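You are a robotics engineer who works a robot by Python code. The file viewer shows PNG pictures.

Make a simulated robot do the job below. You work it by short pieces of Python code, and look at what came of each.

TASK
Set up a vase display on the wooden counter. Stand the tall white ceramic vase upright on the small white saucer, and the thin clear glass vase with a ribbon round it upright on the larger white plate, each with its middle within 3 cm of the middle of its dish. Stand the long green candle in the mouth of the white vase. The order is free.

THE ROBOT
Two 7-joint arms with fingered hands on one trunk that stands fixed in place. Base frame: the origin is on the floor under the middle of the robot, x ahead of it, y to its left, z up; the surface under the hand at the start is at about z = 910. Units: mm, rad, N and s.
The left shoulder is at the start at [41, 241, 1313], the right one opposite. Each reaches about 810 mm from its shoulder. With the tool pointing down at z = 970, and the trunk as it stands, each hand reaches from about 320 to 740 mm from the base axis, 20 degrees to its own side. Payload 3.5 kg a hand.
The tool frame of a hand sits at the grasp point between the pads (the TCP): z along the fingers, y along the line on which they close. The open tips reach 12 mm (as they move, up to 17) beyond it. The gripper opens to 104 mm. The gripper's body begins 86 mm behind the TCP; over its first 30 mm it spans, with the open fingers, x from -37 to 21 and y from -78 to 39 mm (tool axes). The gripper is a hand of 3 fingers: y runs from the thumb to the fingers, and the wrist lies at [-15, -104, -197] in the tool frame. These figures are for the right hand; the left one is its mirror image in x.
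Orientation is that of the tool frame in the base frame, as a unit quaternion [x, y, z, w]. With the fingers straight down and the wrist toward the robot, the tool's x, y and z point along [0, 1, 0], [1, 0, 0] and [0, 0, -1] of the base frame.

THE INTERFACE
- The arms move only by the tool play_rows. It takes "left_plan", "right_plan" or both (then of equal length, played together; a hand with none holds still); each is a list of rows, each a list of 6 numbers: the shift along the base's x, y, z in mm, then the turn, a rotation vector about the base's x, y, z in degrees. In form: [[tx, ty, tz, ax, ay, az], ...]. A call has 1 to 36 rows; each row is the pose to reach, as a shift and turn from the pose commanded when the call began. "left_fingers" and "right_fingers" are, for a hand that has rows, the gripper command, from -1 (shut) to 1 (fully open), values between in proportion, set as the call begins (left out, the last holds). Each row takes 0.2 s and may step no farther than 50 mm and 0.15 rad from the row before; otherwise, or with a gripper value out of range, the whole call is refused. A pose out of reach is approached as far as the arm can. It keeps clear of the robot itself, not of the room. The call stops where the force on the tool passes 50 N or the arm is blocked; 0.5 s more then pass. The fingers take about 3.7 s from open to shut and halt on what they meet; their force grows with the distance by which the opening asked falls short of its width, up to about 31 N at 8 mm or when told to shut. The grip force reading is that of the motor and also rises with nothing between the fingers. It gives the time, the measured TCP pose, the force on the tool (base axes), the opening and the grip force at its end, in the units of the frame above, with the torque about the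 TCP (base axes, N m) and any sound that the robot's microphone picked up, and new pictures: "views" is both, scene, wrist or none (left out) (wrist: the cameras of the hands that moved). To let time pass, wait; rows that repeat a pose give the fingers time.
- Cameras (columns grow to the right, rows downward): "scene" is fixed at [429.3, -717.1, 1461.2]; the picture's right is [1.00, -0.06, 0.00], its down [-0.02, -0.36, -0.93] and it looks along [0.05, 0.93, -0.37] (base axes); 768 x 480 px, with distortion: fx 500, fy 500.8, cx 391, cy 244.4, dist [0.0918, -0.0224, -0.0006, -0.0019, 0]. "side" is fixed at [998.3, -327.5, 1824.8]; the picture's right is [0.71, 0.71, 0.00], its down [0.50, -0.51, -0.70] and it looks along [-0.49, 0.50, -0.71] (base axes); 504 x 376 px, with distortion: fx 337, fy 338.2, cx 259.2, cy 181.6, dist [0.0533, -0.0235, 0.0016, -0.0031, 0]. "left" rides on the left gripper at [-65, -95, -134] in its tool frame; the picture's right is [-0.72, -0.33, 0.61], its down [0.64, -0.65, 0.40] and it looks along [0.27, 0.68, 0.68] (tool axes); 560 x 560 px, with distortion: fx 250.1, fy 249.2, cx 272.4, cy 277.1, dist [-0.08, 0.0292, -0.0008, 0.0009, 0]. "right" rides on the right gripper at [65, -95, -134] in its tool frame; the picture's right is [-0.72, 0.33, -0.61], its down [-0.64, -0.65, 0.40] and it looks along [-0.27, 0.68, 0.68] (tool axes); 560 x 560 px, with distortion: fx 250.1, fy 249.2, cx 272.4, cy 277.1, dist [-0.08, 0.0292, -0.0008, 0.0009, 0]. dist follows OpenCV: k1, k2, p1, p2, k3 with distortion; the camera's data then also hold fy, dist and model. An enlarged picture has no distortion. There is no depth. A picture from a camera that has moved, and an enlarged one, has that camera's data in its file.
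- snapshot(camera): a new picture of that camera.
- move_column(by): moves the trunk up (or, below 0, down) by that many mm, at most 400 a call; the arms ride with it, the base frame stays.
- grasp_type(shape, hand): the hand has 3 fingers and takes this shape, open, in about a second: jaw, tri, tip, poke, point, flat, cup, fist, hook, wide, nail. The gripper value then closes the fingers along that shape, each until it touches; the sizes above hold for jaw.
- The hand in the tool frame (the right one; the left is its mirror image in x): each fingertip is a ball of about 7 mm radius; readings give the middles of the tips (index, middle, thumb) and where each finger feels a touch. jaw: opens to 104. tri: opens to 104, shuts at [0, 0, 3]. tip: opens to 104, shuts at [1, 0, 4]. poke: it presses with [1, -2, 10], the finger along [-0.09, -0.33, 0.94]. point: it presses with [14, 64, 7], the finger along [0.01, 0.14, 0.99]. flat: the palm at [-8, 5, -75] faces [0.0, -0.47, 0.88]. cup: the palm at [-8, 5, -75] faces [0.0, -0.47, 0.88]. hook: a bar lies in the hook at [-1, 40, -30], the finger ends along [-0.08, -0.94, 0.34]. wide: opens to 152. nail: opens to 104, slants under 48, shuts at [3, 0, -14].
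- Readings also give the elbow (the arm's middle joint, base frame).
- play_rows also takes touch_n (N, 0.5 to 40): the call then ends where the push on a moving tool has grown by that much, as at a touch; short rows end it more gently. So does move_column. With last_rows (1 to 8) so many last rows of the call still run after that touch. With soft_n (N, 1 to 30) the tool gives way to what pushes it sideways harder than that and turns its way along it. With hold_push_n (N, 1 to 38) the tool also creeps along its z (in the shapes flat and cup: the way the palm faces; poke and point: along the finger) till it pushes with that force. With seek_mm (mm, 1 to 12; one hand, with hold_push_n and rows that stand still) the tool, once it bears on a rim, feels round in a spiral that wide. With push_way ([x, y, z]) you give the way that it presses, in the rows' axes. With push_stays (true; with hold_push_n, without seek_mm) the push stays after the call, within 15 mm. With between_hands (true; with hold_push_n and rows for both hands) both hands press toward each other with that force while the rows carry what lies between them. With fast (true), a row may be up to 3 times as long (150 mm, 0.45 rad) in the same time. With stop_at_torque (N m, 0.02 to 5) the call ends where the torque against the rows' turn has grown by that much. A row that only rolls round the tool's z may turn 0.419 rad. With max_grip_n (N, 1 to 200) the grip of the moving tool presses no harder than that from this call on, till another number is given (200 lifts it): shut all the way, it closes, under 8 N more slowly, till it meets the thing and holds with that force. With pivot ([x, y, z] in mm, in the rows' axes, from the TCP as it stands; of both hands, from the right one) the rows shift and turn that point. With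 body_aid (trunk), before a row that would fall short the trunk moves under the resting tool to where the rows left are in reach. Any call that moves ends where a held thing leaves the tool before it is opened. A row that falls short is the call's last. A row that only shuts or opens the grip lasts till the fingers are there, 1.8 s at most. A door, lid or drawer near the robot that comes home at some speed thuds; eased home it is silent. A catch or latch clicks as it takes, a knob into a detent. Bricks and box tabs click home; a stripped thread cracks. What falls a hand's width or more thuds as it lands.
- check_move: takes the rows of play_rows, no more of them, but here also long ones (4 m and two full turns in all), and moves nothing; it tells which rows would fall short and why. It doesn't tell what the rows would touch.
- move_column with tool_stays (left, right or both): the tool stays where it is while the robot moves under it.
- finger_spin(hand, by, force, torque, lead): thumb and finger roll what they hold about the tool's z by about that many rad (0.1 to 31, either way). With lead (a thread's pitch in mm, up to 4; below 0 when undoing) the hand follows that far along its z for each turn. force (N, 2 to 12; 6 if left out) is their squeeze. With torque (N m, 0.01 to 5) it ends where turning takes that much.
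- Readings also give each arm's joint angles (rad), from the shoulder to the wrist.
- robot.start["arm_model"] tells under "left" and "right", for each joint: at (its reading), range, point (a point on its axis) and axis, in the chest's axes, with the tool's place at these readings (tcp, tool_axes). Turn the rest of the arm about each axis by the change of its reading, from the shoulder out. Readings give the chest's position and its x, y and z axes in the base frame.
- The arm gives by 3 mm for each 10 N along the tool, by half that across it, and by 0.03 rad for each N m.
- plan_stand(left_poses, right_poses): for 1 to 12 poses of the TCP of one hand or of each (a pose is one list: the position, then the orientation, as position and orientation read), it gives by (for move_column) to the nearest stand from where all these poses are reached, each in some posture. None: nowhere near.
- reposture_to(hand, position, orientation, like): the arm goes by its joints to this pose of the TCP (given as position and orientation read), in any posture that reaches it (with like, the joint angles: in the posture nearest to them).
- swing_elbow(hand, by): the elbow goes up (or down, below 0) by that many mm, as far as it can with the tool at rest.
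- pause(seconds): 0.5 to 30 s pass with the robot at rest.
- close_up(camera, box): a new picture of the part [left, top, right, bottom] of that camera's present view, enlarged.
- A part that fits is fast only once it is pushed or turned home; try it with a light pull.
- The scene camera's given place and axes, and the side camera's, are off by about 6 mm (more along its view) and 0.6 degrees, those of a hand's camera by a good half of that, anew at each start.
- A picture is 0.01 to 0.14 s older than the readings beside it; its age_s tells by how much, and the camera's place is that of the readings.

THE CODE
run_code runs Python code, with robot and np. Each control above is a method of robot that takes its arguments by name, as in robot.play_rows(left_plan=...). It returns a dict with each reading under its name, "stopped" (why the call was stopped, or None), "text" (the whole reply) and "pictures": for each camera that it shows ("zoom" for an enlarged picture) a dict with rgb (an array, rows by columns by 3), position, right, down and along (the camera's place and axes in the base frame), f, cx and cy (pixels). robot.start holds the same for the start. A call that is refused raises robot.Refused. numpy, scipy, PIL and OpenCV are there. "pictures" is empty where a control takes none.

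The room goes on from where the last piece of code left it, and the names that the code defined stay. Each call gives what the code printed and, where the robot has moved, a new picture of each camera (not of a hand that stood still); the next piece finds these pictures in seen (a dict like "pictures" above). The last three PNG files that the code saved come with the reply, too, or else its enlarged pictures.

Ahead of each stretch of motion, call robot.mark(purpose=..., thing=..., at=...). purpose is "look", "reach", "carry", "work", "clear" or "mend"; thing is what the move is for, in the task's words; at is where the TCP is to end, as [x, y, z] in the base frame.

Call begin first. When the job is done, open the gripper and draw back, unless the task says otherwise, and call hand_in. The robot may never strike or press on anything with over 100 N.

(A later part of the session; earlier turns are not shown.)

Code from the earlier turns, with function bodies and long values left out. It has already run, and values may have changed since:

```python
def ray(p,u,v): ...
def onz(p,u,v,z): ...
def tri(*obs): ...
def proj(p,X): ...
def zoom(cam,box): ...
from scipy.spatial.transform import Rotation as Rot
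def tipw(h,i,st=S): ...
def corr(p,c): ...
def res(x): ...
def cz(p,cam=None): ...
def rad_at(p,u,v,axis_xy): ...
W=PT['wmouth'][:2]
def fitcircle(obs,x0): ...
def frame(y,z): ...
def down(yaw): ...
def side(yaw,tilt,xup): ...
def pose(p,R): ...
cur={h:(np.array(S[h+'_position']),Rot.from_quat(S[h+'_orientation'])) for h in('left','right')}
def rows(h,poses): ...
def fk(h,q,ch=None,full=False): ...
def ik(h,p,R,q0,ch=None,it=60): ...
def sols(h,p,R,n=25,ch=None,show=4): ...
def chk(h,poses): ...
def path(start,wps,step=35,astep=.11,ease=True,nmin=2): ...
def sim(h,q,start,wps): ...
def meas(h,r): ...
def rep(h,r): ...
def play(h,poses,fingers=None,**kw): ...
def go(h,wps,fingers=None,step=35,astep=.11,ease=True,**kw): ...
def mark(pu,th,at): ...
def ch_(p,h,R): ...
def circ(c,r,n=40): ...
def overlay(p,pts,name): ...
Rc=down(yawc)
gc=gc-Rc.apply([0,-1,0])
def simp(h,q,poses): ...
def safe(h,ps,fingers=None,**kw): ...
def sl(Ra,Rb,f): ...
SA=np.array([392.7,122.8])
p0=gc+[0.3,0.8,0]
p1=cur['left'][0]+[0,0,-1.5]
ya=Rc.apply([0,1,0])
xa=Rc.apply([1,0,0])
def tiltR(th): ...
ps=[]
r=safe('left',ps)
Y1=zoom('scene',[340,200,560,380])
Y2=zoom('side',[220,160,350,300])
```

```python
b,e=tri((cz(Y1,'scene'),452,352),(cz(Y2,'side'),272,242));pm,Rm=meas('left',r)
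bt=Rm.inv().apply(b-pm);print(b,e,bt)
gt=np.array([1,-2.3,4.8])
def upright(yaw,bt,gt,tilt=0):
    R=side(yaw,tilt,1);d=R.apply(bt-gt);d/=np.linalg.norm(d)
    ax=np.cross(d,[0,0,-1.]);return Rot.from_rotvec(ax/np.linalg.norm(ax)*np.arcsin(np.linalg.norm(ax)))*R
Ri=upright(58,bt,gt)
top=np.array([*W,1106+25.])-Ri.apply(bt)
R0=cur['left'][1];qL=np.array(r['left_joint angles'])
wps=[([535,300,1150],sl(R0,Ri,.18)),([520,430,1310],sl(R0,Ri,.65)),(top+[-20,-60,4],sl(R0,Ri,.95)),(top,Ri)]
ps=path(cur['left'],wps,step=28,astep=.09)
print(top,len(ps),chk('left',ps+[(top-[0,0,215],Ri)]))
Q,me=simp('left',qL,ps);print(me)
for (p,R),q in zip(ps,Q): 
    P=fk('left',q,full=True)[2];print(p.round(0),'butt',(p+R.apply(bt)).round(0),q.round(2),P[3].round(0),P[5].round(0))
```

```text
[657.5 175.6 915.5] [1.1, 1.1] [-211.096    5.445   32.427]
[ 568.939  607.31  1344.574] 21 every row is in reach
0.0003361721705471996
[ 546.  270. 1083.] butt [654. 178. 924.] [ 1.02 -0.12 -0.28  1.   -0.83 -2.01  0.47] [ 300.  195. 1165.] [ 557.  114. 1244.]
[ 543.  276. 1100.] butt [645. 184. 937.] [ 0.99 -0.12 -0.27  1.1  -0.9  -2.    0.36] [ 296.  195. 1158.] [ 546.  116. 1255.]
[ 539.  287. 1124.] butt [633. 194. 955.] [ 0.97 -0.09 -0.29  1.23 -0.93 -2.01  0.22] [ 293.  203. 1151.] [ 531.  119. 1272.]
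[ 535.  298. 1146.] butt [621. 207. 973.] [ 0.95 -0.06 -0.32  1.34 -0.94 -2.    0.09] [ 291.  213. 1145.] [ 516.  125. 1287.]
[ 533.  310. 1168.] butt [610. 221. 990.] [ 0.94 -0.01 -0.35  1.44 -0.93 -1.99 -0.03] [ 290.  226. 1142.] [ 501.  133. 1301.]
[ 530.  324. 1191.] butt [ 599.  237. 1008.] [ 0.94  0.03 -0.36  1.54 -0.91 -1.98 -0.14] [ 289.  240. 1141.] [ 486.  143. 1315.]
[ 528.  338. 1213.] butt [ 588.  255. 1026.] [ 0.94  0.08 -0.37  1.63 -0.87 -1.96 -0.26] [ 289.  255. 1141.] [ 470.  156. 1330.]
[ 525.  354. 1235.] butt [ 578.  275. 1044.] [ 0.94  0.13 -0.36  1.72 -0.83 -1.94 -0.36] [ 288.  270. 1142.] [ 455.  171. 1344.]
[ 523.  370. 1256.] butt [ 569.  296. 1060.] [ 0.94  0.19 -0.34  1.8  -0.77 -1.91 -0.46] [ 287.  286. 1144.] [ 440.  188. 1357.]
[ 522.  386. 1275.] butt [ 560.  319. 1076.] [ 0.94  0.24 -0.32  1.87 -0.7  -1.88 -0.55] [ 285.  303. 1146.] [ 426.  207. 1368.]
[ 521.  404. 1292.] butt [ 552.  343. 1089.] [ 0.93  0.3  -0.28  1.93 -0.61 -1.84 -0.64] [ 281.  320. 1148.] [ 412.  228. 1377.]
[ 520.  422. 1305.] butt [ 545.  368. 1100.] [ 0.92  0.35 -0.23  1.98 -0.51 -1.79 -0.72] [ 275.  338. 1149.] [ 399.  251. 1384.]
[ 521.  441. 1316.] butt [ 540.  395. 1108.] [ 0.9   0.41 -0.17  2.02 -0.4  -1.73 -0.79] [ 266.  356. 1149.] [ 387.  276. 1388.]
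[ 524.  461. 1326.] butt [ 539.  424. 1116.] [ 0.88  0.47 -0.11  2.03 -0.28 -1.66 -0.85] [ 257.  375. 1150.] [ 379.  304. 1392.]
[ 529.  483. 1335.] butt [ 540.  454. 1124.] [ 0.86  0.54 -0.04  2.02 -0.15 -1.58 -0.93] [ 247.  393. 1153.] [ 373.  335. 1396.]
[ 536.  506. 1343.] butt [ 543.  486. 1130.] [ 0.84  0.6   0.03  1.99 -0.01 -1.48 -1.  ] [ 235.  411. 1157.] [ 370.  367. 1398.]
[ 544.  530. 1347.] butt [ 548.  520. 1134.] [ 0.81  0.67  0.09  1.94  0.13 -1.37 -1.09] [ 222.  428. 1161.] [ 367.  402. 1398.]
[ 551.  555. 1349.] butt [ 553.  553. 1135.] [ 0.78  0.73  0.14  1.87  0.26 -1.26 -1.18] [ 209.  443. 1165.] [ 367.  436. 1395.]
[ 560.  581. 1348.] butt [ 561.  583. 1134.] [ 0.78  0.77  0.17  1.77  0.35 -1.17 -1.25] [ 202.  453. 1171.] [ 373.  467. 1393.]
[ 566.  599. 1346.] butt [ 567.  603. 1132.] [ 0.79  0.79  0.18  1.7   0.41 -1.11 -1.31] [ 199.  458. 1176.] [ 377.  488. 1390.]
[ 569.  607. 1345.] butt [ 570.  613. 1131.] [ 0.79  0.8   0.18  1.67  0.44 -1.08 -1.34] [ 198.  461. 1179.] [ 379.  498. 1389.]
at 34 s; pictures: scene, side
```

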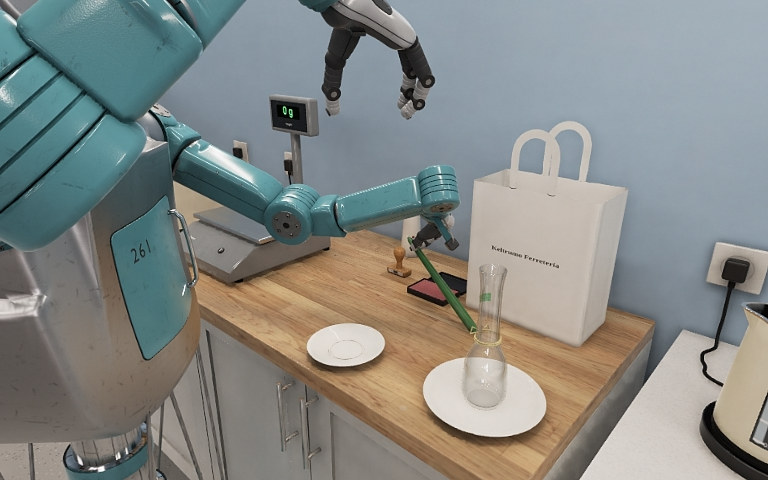

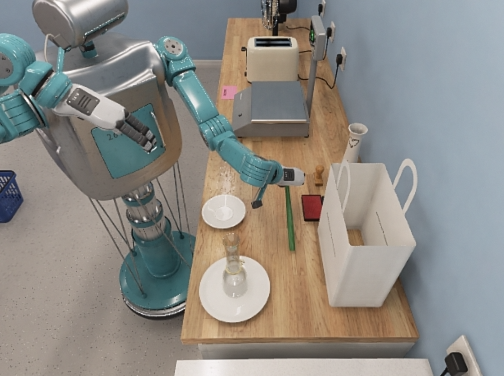

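```python
mark('carry','long green candle',top-[0,0,212])
r=safe('left',ps)
Y1=zoom('scene',[340,70,500,270]);Y2=zoom('side',[310,30,430,160]);Y3=zoom('right',[0,70,150,250])
```

```text
left stopped: None | t 38.5 pos [ 568.4  607.3 1343.9] cmd [ 568.9  607.3 1344.6] rot err [-0.13 -0.57  0.28]
    {'ft_force': [-0.9, 0.3, -1.8], 'torque': [-0.01, 0.01, -0.02], 'finger_gap': 5.1, 'grip_force': 24.0, 'shape': 'jaw', 'fingertips': [[-5.1, 7.0, 4.7], [11.2, 7.6, 4.0], [1.2, -12.3, 1.5]], 'touch': [[-4.7, 2.5, 4.6], [11.2, 3.6, 4.5], [0.6, -7.0, 3.3]], 'joint angles': [0.789, 0.745, 0.234, 1.676, 0.41, -1.089, -1.393], 'elbow': [207.0, 450.7, 1171.8], "joints allow a turn about the tool's z of": [3.142, -6.283]} [19.5, -0.8, 1313.9]
at 38 s; pictures: scene, left, side, 119_zoom.png, 120_zoom.png, 121_zoom.png
```

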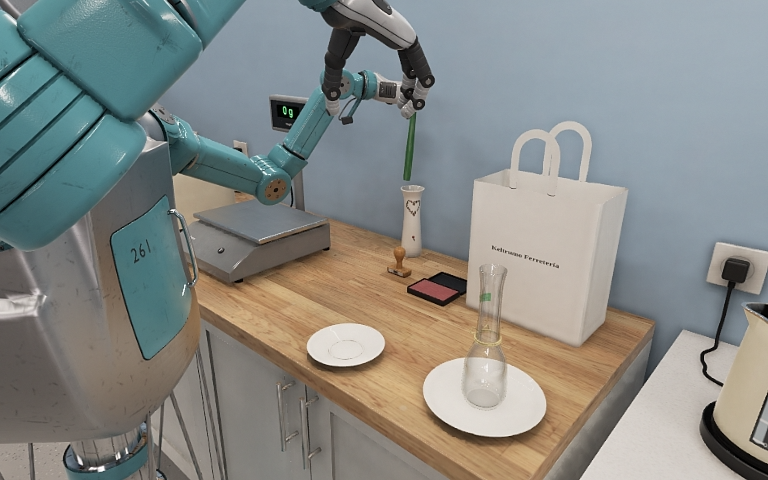

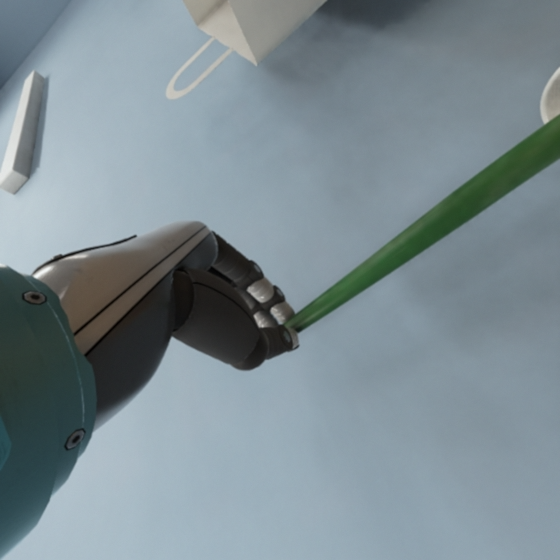

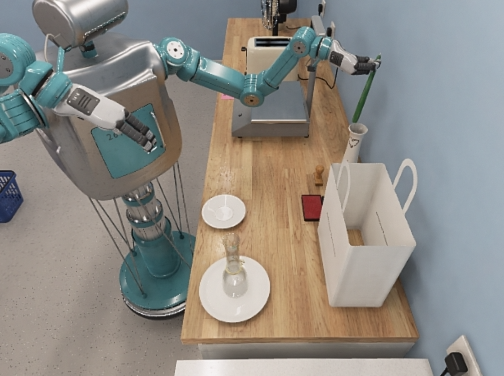

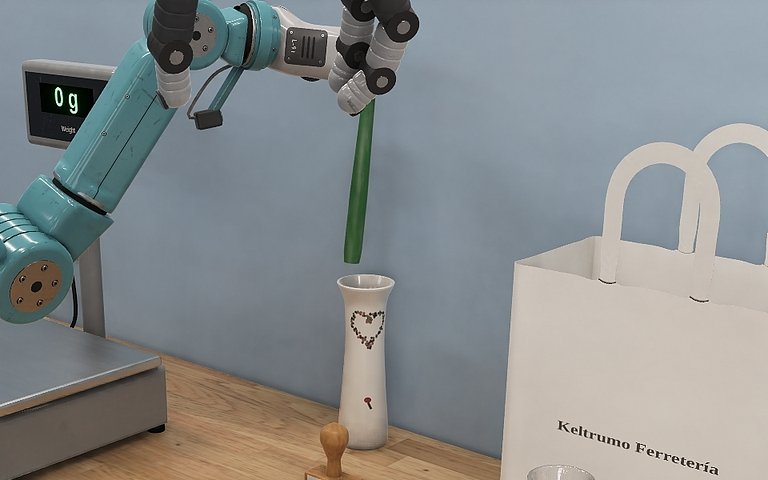

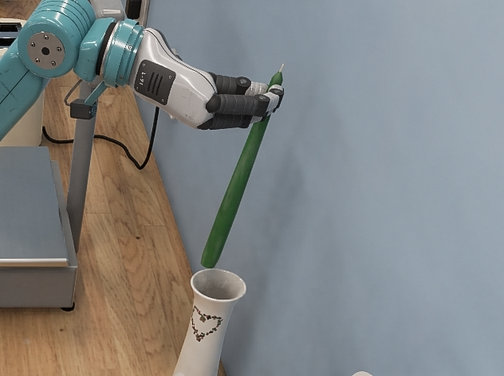

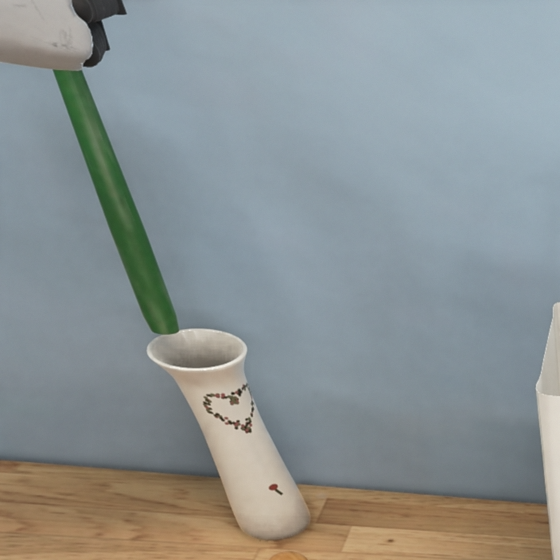

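```python
RR=Rot.from_quat(r['right_orientation'])
a1,a2,a3=cz(Y1,'scene'),cz(Y2,'side'),ch_(Y3,'right',RR)
b,e=tri((a1,352,261),(a2,208.5,263),(a3,165,328));m,e2=tri((a1,366,282),(a2,218,284.5),(a3,197,349))
pm,Rm=meas('left',r);print(b,e,m,e2)
print('tip proj',proj(a2,pm+Rm.apply(gt)+(pm+Rm.apply(gt)-b)*27/214))
bt=Rm.inv().apply(b-pm);print(bt)
qL=np.array(r['left_joint angles'])
for yw in(58,52,46):
    Ri=upright(yw,bt,gt);top=np.array([*m[:2],1106+15.])-Ri.apply(bt)
    print(yw,top,Ri.as_matrix().T.round(2).tolist())
    wps=[(top,Ri),(top-[0,0,100],Ri),(top-[0,0,205],Ri),([*W,1062],side(yw,20,1))]
    sim('left',qL,cur['left'],wps);print(chk('left',wps))
```

```text
[ 553.   607.3 1133. ] [1.0, 0.5, 0.9] [ 569.2  612.7 1107.2] [1.2, 0.6, 1.0]
tip proj [[274.633  72.947]]
[-210.516   -7.495   18.511]
58 [ 568.596  607.355 1332.393] [[0.01, 0.07, 1.0], [0.85, -0.53, 0.02], [0.53, 0.85, -0.06]]
    [ 569.  607. 1332.] [ 0.7   0.71  0.28  1.7   0.39 -0.97 -1.4 ] e0.000 el [ 195.  443. 1151.] wr [ 376.  497. 1358.] dq0.07
    [ 569.  607. 1232.] [ 0.45  0.6   0.36  1.7   0.36 -0.73 -1.42] e0.000 el [ 158.  419. 1100.] wr [ 376.  497. 1258.] dq0.09
    [ 569.  607. 1127.] [ 0.3   0.51  0.36  1.56  0.35 -0.44 -1.47] e0.000 el [ 129.  396. 1069.] wr [ 376.  497. 1153.] dq0.08
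    [ 570.  613. 1062.] [ 0.34  0.55  0.34  1.44  0.48 -0.61 -1.42] e0.000 el [ 137.  405. 1078.] wr [ 386.  515. 1144.] dq0.06
every row is in reach
52 [ 568.041  607.448 1332.393] [[0.02, 0.07, 1.0], [0.79, -0.61, 0.02], [0.61, 0.79, -0.06]]
    [ 568.  607. 1332.] [ 0.67  0.76  0.33  1.68  0.59 -0.94 -1.51] e0.000 el [ 183.  454. 1154.] wr [ 365.  518. 1358.] dq0.09
    [ 568.  607. 1232.] [ 0.42  0.65  0.4   1.67  0.6  -0.71 -1.58] e0.000 el [ 147.  431. 1104.] wr [ 365.  518. 1258.] dq0.09
    [ 568.  607. 1127.] [ 0.26  0.58  0.36  1.54  0.69 -0.41 -1.71] e0.000 el [ 116.  415. 1077.] wr [ 365.  518. 1153.] dq0.08
    [ 570.  613. 1062.] [ 0.32  0.6   0.35  1.41  0.74 -0.6  -1.63] e0.000 el [ 129.  418. 1085.] wr [ 376.  535. 1144.] dq0.07
every row is in reach
46 [ 567.498  607.598 1332.393] [[0.03, 0.06, 1.0], [0.72, -0.69, 0.02], [0.69, 0.72, -0.06]]
    [ 567.  608. 1332.] [ 0.64  0.81  0.36  1.64  0.8  -0.92 -1.63] e0.000 el [ 173.  464. 1159.] wr [ 356.  540. 1358.] dq0.14
    [ 567.  608. 1232.] [ 0.4   0.69  0.44  1.63  0.85 -0.71 -1.77] e0.000 el [ 140.  440. 1109.] wr [ 356.  540. 1258.] dq0.09
    [ 567.  608. 1127.] [ 0.24  0.63  0.39  1.5   1.07 -0.44 -2.04] e0.000 el [ 110.  425. 1084.] wr [ 356.  539. 1153.] dq0.08
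    [ 570.  613. 1062.] [ 0.32  0.64  0.37  1.36  1.   -0.64 -1.87] e0.000 el [ 126.  427. 1091.] wr [ 369.  556. 1144.] dq0.07
every row is in reach
at 38 s; pictures: scene, side
```

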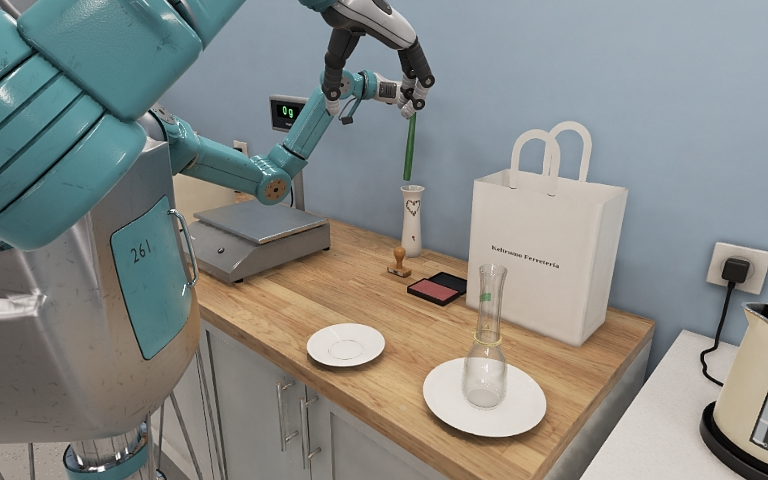

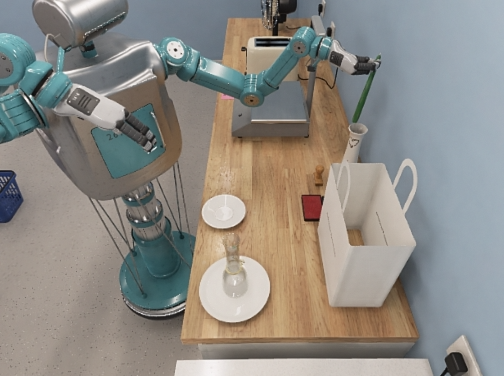

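```python
Ri=upright(58,bt,gt);top=np.array([*m[:2],1106+15.])-Ri.apply(bt)
# take out the small steady offset between command and reading
dR=cur['left'][1]*Rm.inv();dp=cur['left'][0]-pm
Ri=dR*Ri;top=top+dp
ps=[(cur['left'][0]*.5+top*.5+[0,0,2],sl(cur['left'][1],Ri,.5)),(top,Ri),(top-[0,0,10],Ri),(top-[0,0,18],Ri)]
mark('carry','long green candle',top-[0,0,203])
r=safe('left',ps)
Y1=zoom('scene',[360,110,470,230]);Y2=zoom('side',[320,55,410,155]);Y3=zoom('right',[0,90,120,220])
```

```text
left stopped: None | t 39.7 pos [ 568.4  604.3 1314.4] cmd [ 569.1  607.4 1315.1] rot err [-0.13 -0.36 -0.02]
    {'ft_force': [-0.1, -0.2, -0.7], 'torque': [0.02, -0.03, 0.03], 'finger_gap': 5.1, 'grip_force': 24.3, 'shape': 'jaw', 'fingertips': [[-5.1, 7.0, 4.7], [11.2, 7.6, 4.0], [1.6, -11.3, 2.0]], 'touch': [[-5.0, 3.1, 4.7], [11.2, 4.0, 5.1], [1.3, -6.2, 4.1]], 'joint angles': [0.639, 0.698, 0.304, 1.721, 0.393, -0.935, -1.393], 'elbow': [188.0, 440.6, 1139.6], "joints allow a turn about the tool's z of": [3.491, -6.283]} [19.5, -0.8, 1313.9]
at 40 s; pictures: scene, left, side, 129_zoom.png, 130_zoom.png, 131_zoom.png
```

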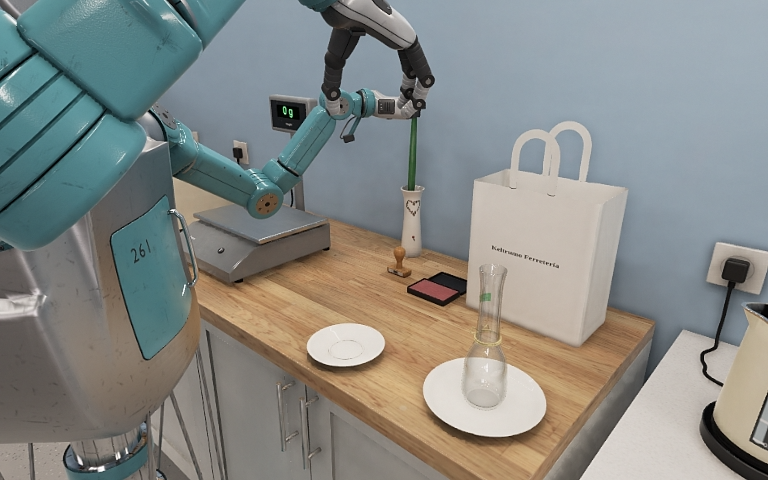

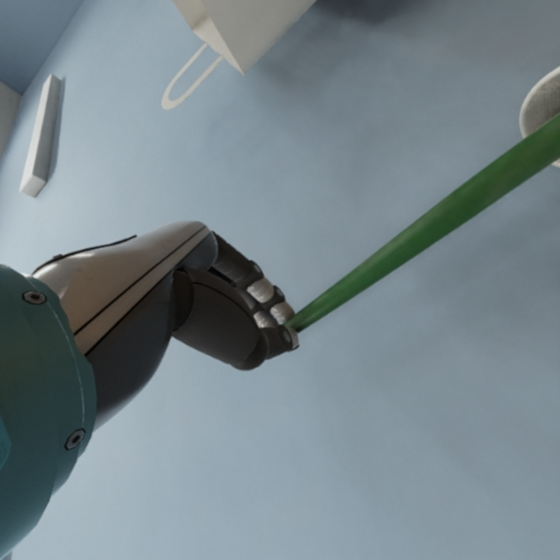

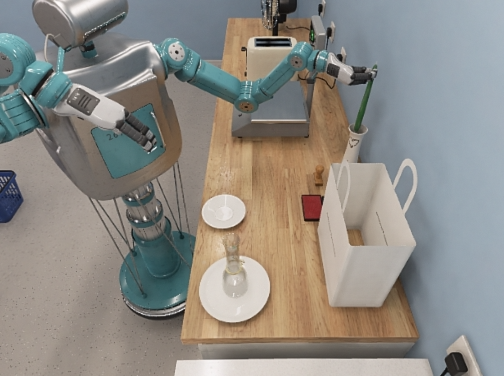

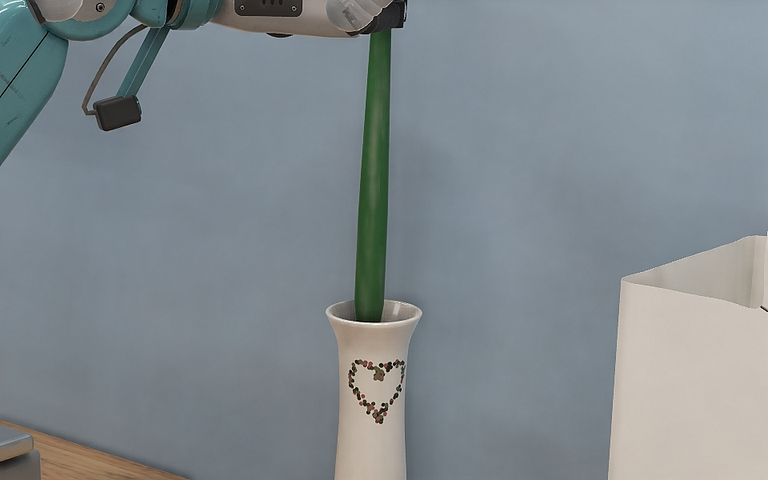

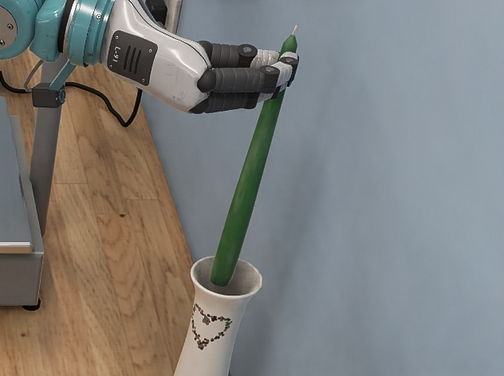

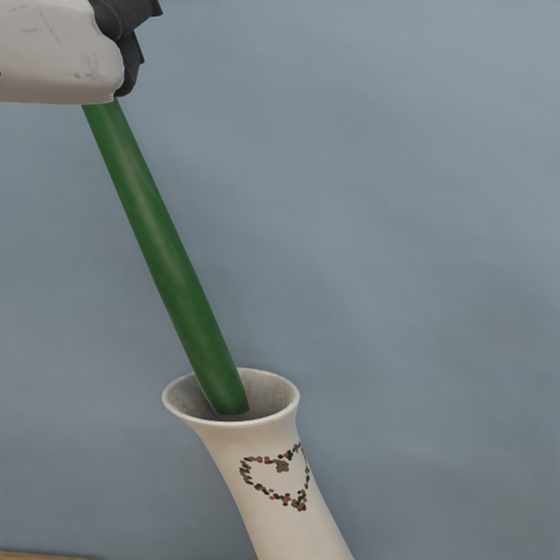

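```python
p0=cur['left'][0]+[2.5,2,0]
ds=list(np.linspace(5,165,26))+[169,173,176,179,182,185,188,191]
r=safe('left',[(p0-[0,0,d],Ri) for d in ds],touch_n=2.5)
Y1=zoom('scene',[350,140,480,270]);Y2=zoom('side',[305,85,395,185]);Y3=zoom('scene',[150,110,350,290])
```

```text
left stopped: stopped in row 34 (left hand): the force on the tool changed by as much as was asked; the commanded pose now lies on the row's line, as far along as the tool got | t 48.5 pos [ 572.2  608.6 1129. ] cmd [ 571.6  609.4 1124.1] rot err [-0.21 -0.22 -0.03]
    {'ft_force': [0.3, 0.0, 0.8], 'torque': [-0.01, 0.01, 0.0], 'finger_gap': 4.6, 'grip_force': 24.4, 'shape': 'jaw', 'fingertips': [[-5.1, 7.0, 4.7], [12.2, 8.2, 3.5], [1.5, -11.4, 2.5]], 'touch': [[-5.0, 2.9, 5.3], [11.7, 3.1, 5.1], [0.5, -7.2, 4.5]], 'joint angles': [0.312, 0.524, 0.351, 1.553, 0.363, -0.442, -1.47], 'elbow': [130.3, 401.0, 1071.9], "joints allow a turn about the tool's z of": [3.316, -5.585]} [19.3, -1.0, 1313.9]
    {'stopped in row 34 (left hand)': "the force on the tool changed by as much as was asked; the commanded pose now lies on the row's line, as far along as the tool got"}
at 48 s; pictures: scene, left, side, 135_zoom.png, 136_zoom.png, 137_zoom.png
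```

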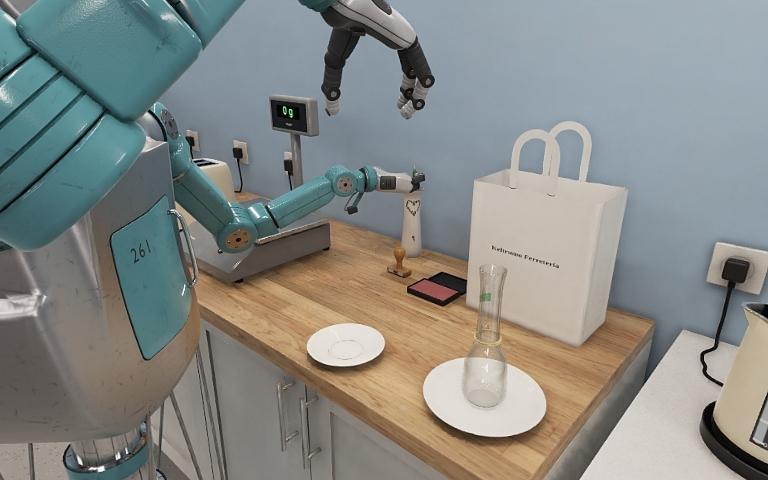

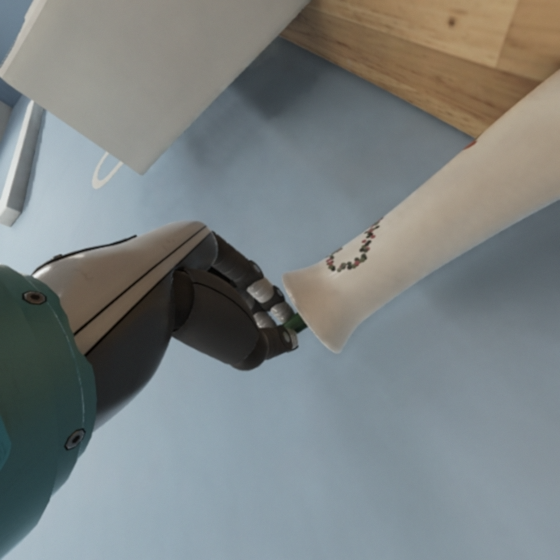

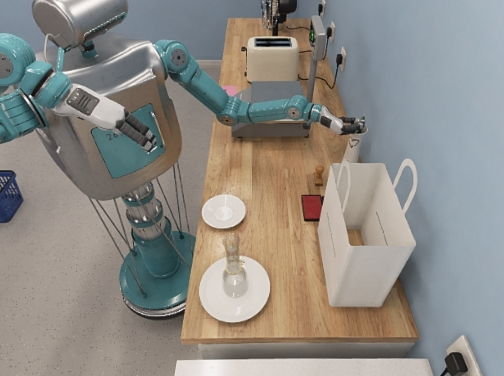

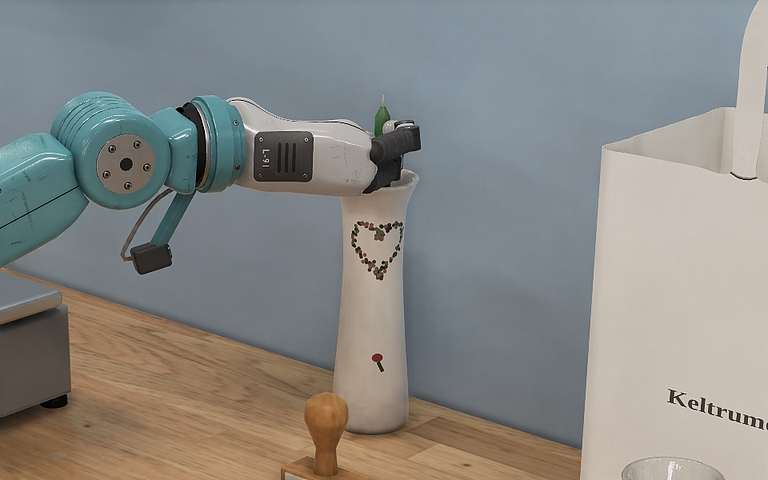

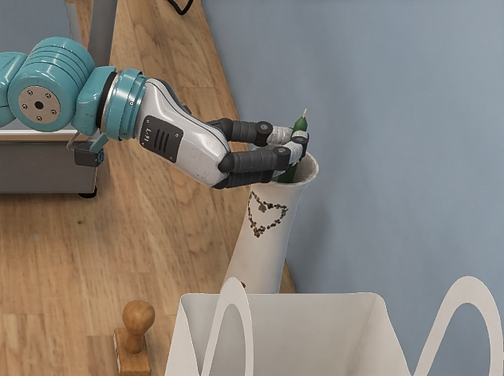

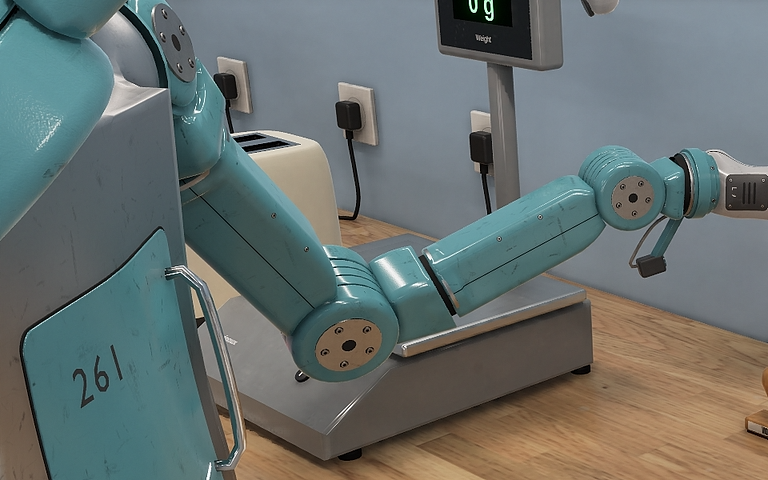

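```python
cur['left']=(np.array([571.6,609.4,1129.3]),Ri);qL=np.array(r['left_joint angles'])
Wc=np.array([569.6,612.3])
Rv=side(58,30,1);va=np.array([2,-1,4.])
gv=np.array([*Wc,1055])-Rv.apply(va)
for yw in(-20,-30,-40):
    Rs=side(yw,30,1);es=np.array([*SA,1055+6+25.])-Rs.apply(va)
    wps=[(gv,Rv),(gv+[-6,-10,70],Rv),(gv+[-45,-130,122],side(42,30,1)),(es+[35,90,55],side(yw+18,30,1)),(es,Rs),(es-[0,0,25],Rs),(es-[0,0,25]-Rs.apply([0,0,110]),Rs)]
    print(yw,chk('left',wps));sim('left',qL,cur['left'],wps)
```

```text
-20 left hand would fall short: row 7 (row 7: joint 4 at its end (1 is at the shoulder); short by 69.0 mm and 0.0 rad; the last pose is in reach with the trunk moved by 100.0 mm; with body_aid the robot looks for a place from which the rows are in reach)
    [ 568.  608. 1055.] [ 0.41  0.57  0.34  1.42  0.53 -0.79 -1.36] e0.000 el [ 149.  411. 1089.] wr [ 393.  525. 1167.] dq0.08
    [ 562.  598. 1125.] [ 0.46  0.62  0.35  1.58  0.5  -1.   -1.27] e0.000 el [ 159.  422. 1103.] wr [ 387.  515. 1237.] dq0.07
    [ 523.  478. 1177.] [ 0.35  0.63  0.37  2.01  0.7  -1.27 -1.24] e0.000 el [ 134.  425. 1092.] wr [ 332.  446. 1289.] dq0.13
    [ 423.  213. 1141.] [ 0.1   0.51  0.18  2.47  1.09 -1.3  -1.43] e0.000 el [  79.  391. 1053.] wr [ 264.  324. 1253.] dq0.08
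    [ 388.  123. 1086.] [ 0.02  0.45 -0.05  2.41  1.16 -1.23 -1.71] e0.000 el [  59.  370. 1040.] wr [ 270.  277. 1198.] dq0.07
    [ 388.  123. 1061.] [-0.04  0.44 -0.06  2.37  1.16 -1.17 -1.8 ] e0.000 el [  42.  366. 1038.] wr [ 270.  277. 1173.] dq0.05
    [ 299.  156. 1116.] [-0.37  0.93  0.19  2.51  1.63 -0.83 -1.88] e0.151 el [  -8.  483. 1139.] wr [ 223.  339. 1205.] dq0.20
-30 left hand would fall short: row 7 (row 7: joint 4 at its end (1 is at the shoulder); short by 23.0 mm and 0.0 rad; the last pose is in reach with the trunk moved by 50.0 mm; with body_aid the robot looks for a place from which the rows are in reach)
    [ 568.  608. 1055.] [ 0.41  0.57  0.34  1.42  0.53 -0.79 -1.36] e0.000 el [ 149.  411. 1089.] wr [ 393.  525. 1167.] dq0.08
    [ 562.  598. 1125.] [ 0.46  0.62  0.35  1.58  0.5  -1.   -1.27] e0.000 el [ 159.  422. 1103.] wr [ 387.  515. 1237.] dq0.07
    [ 523.  478. 1177.] [ 0.35  0.63  0.37  2.01  0.7  -1.27 -1.24] e0.000 el [ 134.  425. 1092.] wr [ 332.  446. 1289.] dq0.13
    [ 423.  214. 1141.] [ 0.14  0.56  0.21  2.35  1.34 -1.33 -1.62] e0.000 el [  87.  404. 1063.] wr [ 285.  350. 1253.] dq0.09
    [ 388.  124. 1086.] [ 0.1   0.47 -0.03  2.3   1.38 -1.32 -1.87] e0.000 el [  79.  377. 1045.] wr [ 299.  296. 1198.] dq0.07
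    [ 388.  124. 1061.] [ 0.04  0.46 -0.04  2.26  1.37 -1.29 -1.96] e0.000 el [  64.  372. 1042.] wr [ 299.  296. 1173.] dq0.04
    [ 306.  172. 1116.] [-0.21  0.59  0.33  2.51  1.66 -1.34 -1.91] e0.033 el [   2.  416. 1069.] wr [ 226.  350. 1223.] dq0.12
-40 every row is in reach
    [ 568.  608. 1055.] [ 0.41  0.57  0.34  1.42  0.53 -0.79 -1.36] e0.000 el [ 149.  411. 1089.] wr [ 393.  525. 1167.] dq0.08
    [ 562.  598. 1125.] [ 0.46  0.62  0.35  1.58  0.5  -1.   -1.27] e0.000 el [ 159.  422. 1103.] wr [ 387.  515. 1237.] dq0.07
    [ 523.  478. 1177.] [ 0.35  0.63  0.37  2.01  0.7  -1.27 -1.24] e0.000 el [ 134.  425. 1092.] wr [ 332.  446. 1289.] dq0.13
    [ 424.  215. 1141.] [ 0.2   0.59  0.21  2.22  1.54 -1.4  -1.79] e0.000 el [ 102.  412. 1072.] wr [ 311.  373. 1253.] dq0.10
    [ 389.  125. 1086.] [ 0.19  0.49 -0.03  2.18  1.55 -1.43 -2.02] e0.000 el [ 102.  381. 1052.] wr [ 331.  310. 1198.] dq0.07
    [ 389.  125. 1061.] [ 0.14  0.48 -0.04  2.13  1.53 -1.41 -2.1 ] e0.000 el [  90.  377. 1047.] wr [ 331.  310. 1173.] dq0.04
    [ 316.  186. 1116.] [-0.08  0.61  0.33  2.38  1.81 -1.5  -2.01] e0.000 el [  32.  420. 1070.] wr [ 258.  371. 1228.] dq0.11
at 48 s; pictures: scene, side
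```

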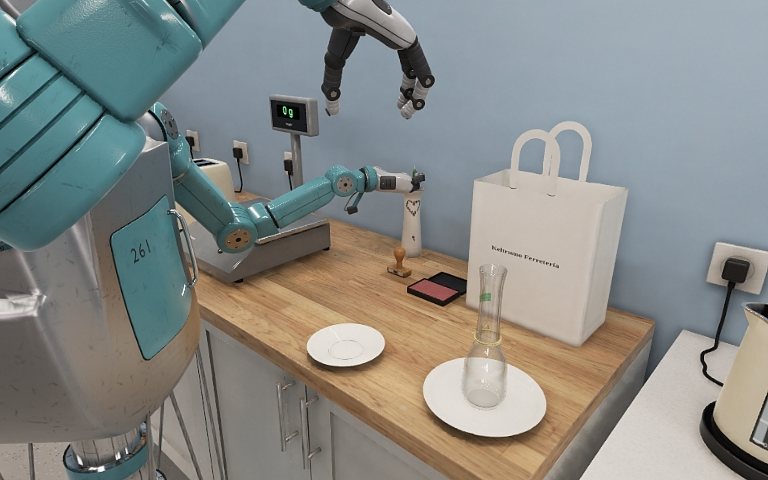

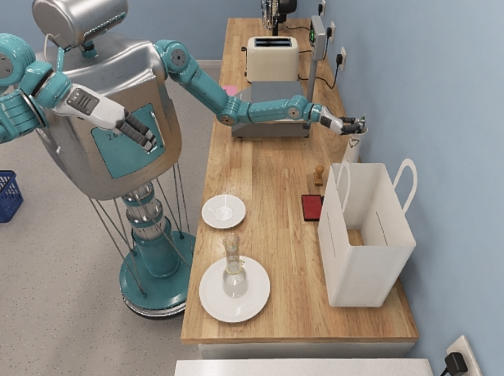

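```python
mark('clear','long green candle',cur['left'][0])
r=play('left',[cur['left']],fingers=1)
gap=r['left_finger_gap'];assert gap>45
p0=cur['left'][0]
ps=path(cur['left'],[(np.array([gv[0],gv[1],p0[2]-3]),sl(Ri,Rv,.6)),(gv,Rv)],step=16,astep=.06)
print(len(ps),[round(p[2]) for p,_ in ps])
mark('reach','tall white ceramic vase',gv)
r=safe('left',ps)
print([tipw('left',i,r).round(1) for i in range(3)])
Y1=zoom('scene',[350,140,480,270]);Y2=zoom('side',[305,85,395,185]);Y3=zoom('right',[0,140,130,280])
```

```text
left stopped: None | t 50.9 pos [ 572.2  608.6 1129. ] cmd [ 571.6  609.4 1129.3] rot err [-0.21 -0.22 -0.03]
    {'ft_force': [0.1, -0.2, 0.6], 'mean force': [0.08, -0.15, -0.06], 'torque': [-0.01, 0.0, 0.01], 'finger_gap': 96.7, 'grip_force': 0.0, 'shape': 'jaw', 'fingertips': [[-5.8, 59.8, 3.1], [10.8, 58.9, 4.0], [-0.4, -59.2, 2.0]], 'joint angles': [0.312, 0.524, 0.351, 1.555, 0.363, -0.443, -1.47], 'elbow': [127.7, 399.9, 1072.6], "joints allow a turn about the tool's z of": [3.316, -5.585]} [19.4, -0.8, 1313.9]
12 [1129, 1129, 1129, 1128, 1127, 1126, 1115, 1100, 1085, 1070, 1060, 1055]
left stopped: None | t 53.8 pos [ 569.   607.  1056.2] cmd [ 568.1  608.  1055.3] rot err [-0.01 -0.41  0.02]
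    {'ft_force': [-1.2, -0.2, 0.0], 'torque': [-0.01, -0.02, 0.08], 'finger_gap': 96.7, 'grip_force': 0.1, 'shape': 'jaw', 'fingertips': [[-5.8, 59.8, 3.1], [10.8, 58.9, 4.0], [-0.4, -59.2, 2.0]], 'joint angles': [0.401, 0.557, 0.351, 1.433, 0.524, -0.794, -1.37], 'elbow': [150.3, 408.4, 1087.1], "joints allow a turn about the tool's z of": [2.793, -6.283]} [19.4, -0.8, 1314.2]
[array([ 619.7,  575.1, 1050. ]), array([ 623.6,  583.3, 1063.9]), array([ 519.6,  639.6, 1054.5])]
at 54 s; pictures: scene, left, side, 146_zoom.png, 147_zoom.png, 148_zoom.png
```

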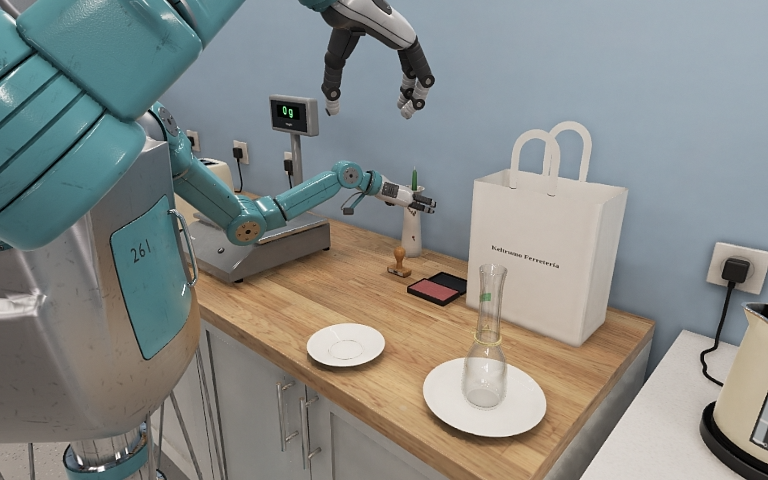

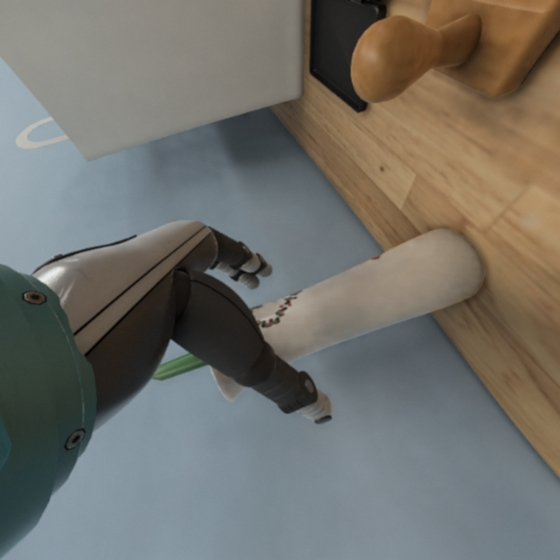

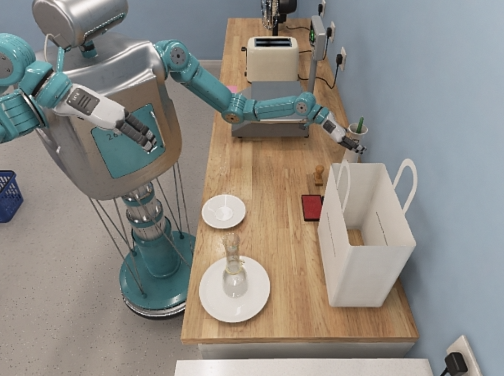

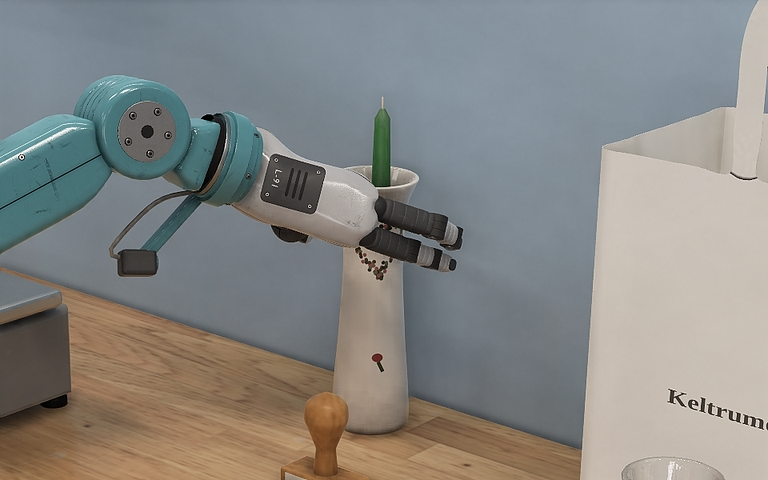

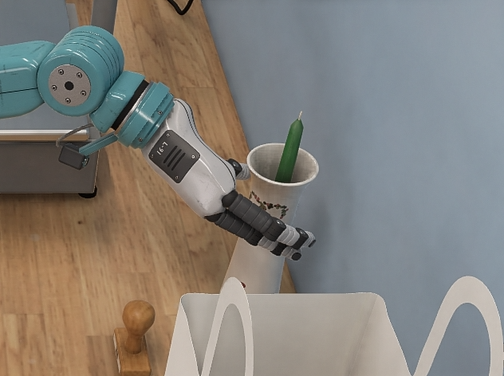

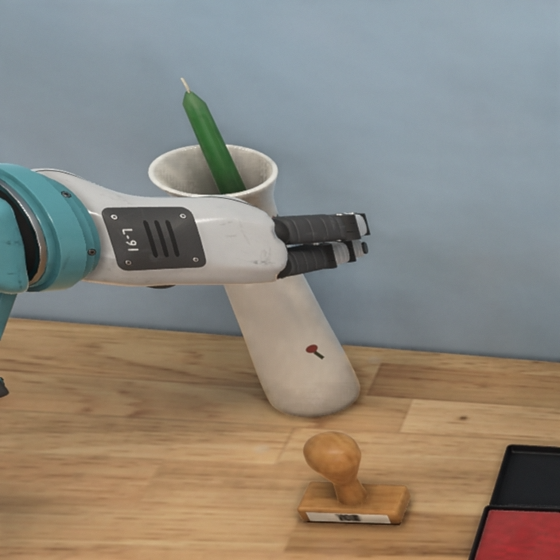

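```python
tips=[tipw('left',i,r) for i in range(3)]
ov=tips+[circ([*Wc,1106.5],33)]
overlay(cz(Y1,'scene'),ov,'a.png');overlay(cz(Y2,'side'),ov,'b.png')
YL=zoom('left',[190,170,500,480])
overlay(YL,ov+[circ([*Wc,1055],23),circ([*Wc,985],25.6),circ([*Wc,920],29.6)],'c.png')
```

```text
at 56 s; pictures: a.png, b.png, c.png
```

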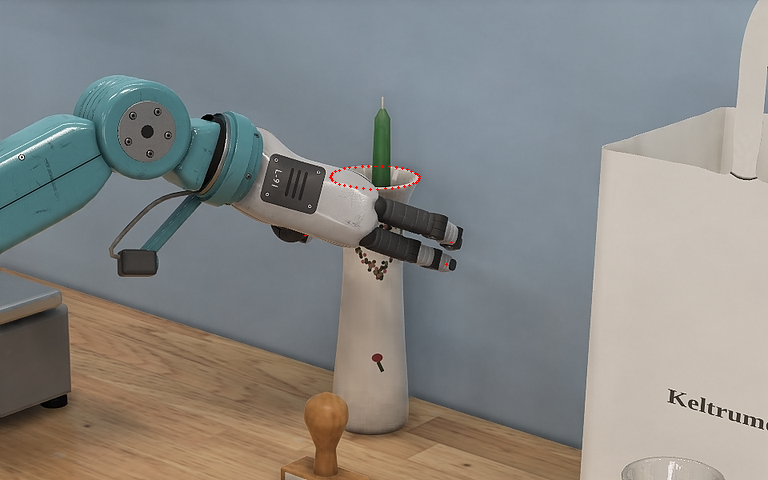

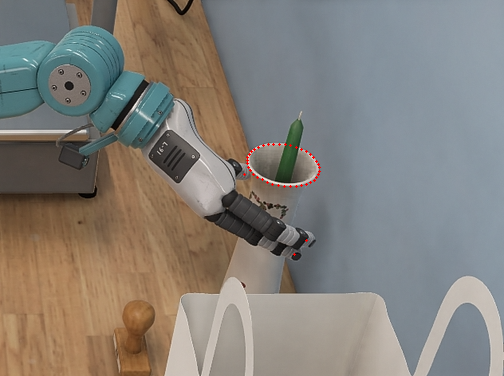

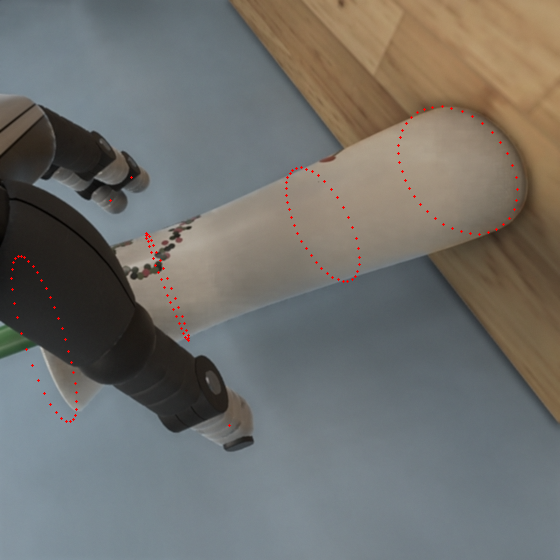

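```python
gv2=gv+[0.5,2.6,0]
mark('reach','tall white ceramic vase',gv2)
r=safe('left',[(gv2,Rv)]*9,fingers=-1,max_grip_n=22)
print([tipw('left',i,r).round(1) for i in range(3)])
Y1=zoom('scene',[350,140,480,270]);Y2=zoom('side',[305,85,395,185]);YL=zoom('left',[190,170,500,480])
```

```text
left stopped: None | t 58.5 pos [ 568.5  609.8 1056.8] cmd [ 568.6  610.6 1055.3] rot err [-0.01 -0.41  0.02]
    {'ft_force': [0.2, 0.5, 0.2], 'mean force': [-0.2, 0.11, 0.21], 'torque': [-0.01, 0.0, -0.03], 'finger_gap': 43.8, 'grip_force': 0.1, 'shape': 'jaw', 'fingertips': [[-6.7, 27.6, 4.3], [11.2, 28.6, 4.2], [0.1, -30.9, 3.4]], 'touch': [[-5.1, 20.6, 6.2], [10.3, 20.9, 2.4], None], 'joint angles': [0.403, 0.565, 0.351, 1.422, 0.534, -0.789, -1.377], 'elbow': [152.6, 410.9, 1086.6], "joints allow a turn about the tool's z of": [2.793, -6.283]} [19.3, -0.9, 1314.2]
[array([ 592.2,  595.5, 1049. ]), array([ 597.6,  602.5, 1064.6]), array([ 543.9,  628.7, 1055. ])]
at 59 s; pictures: scene, left, side, 153_zoom.png, 154_zoom.png, 155_zoom.png
```

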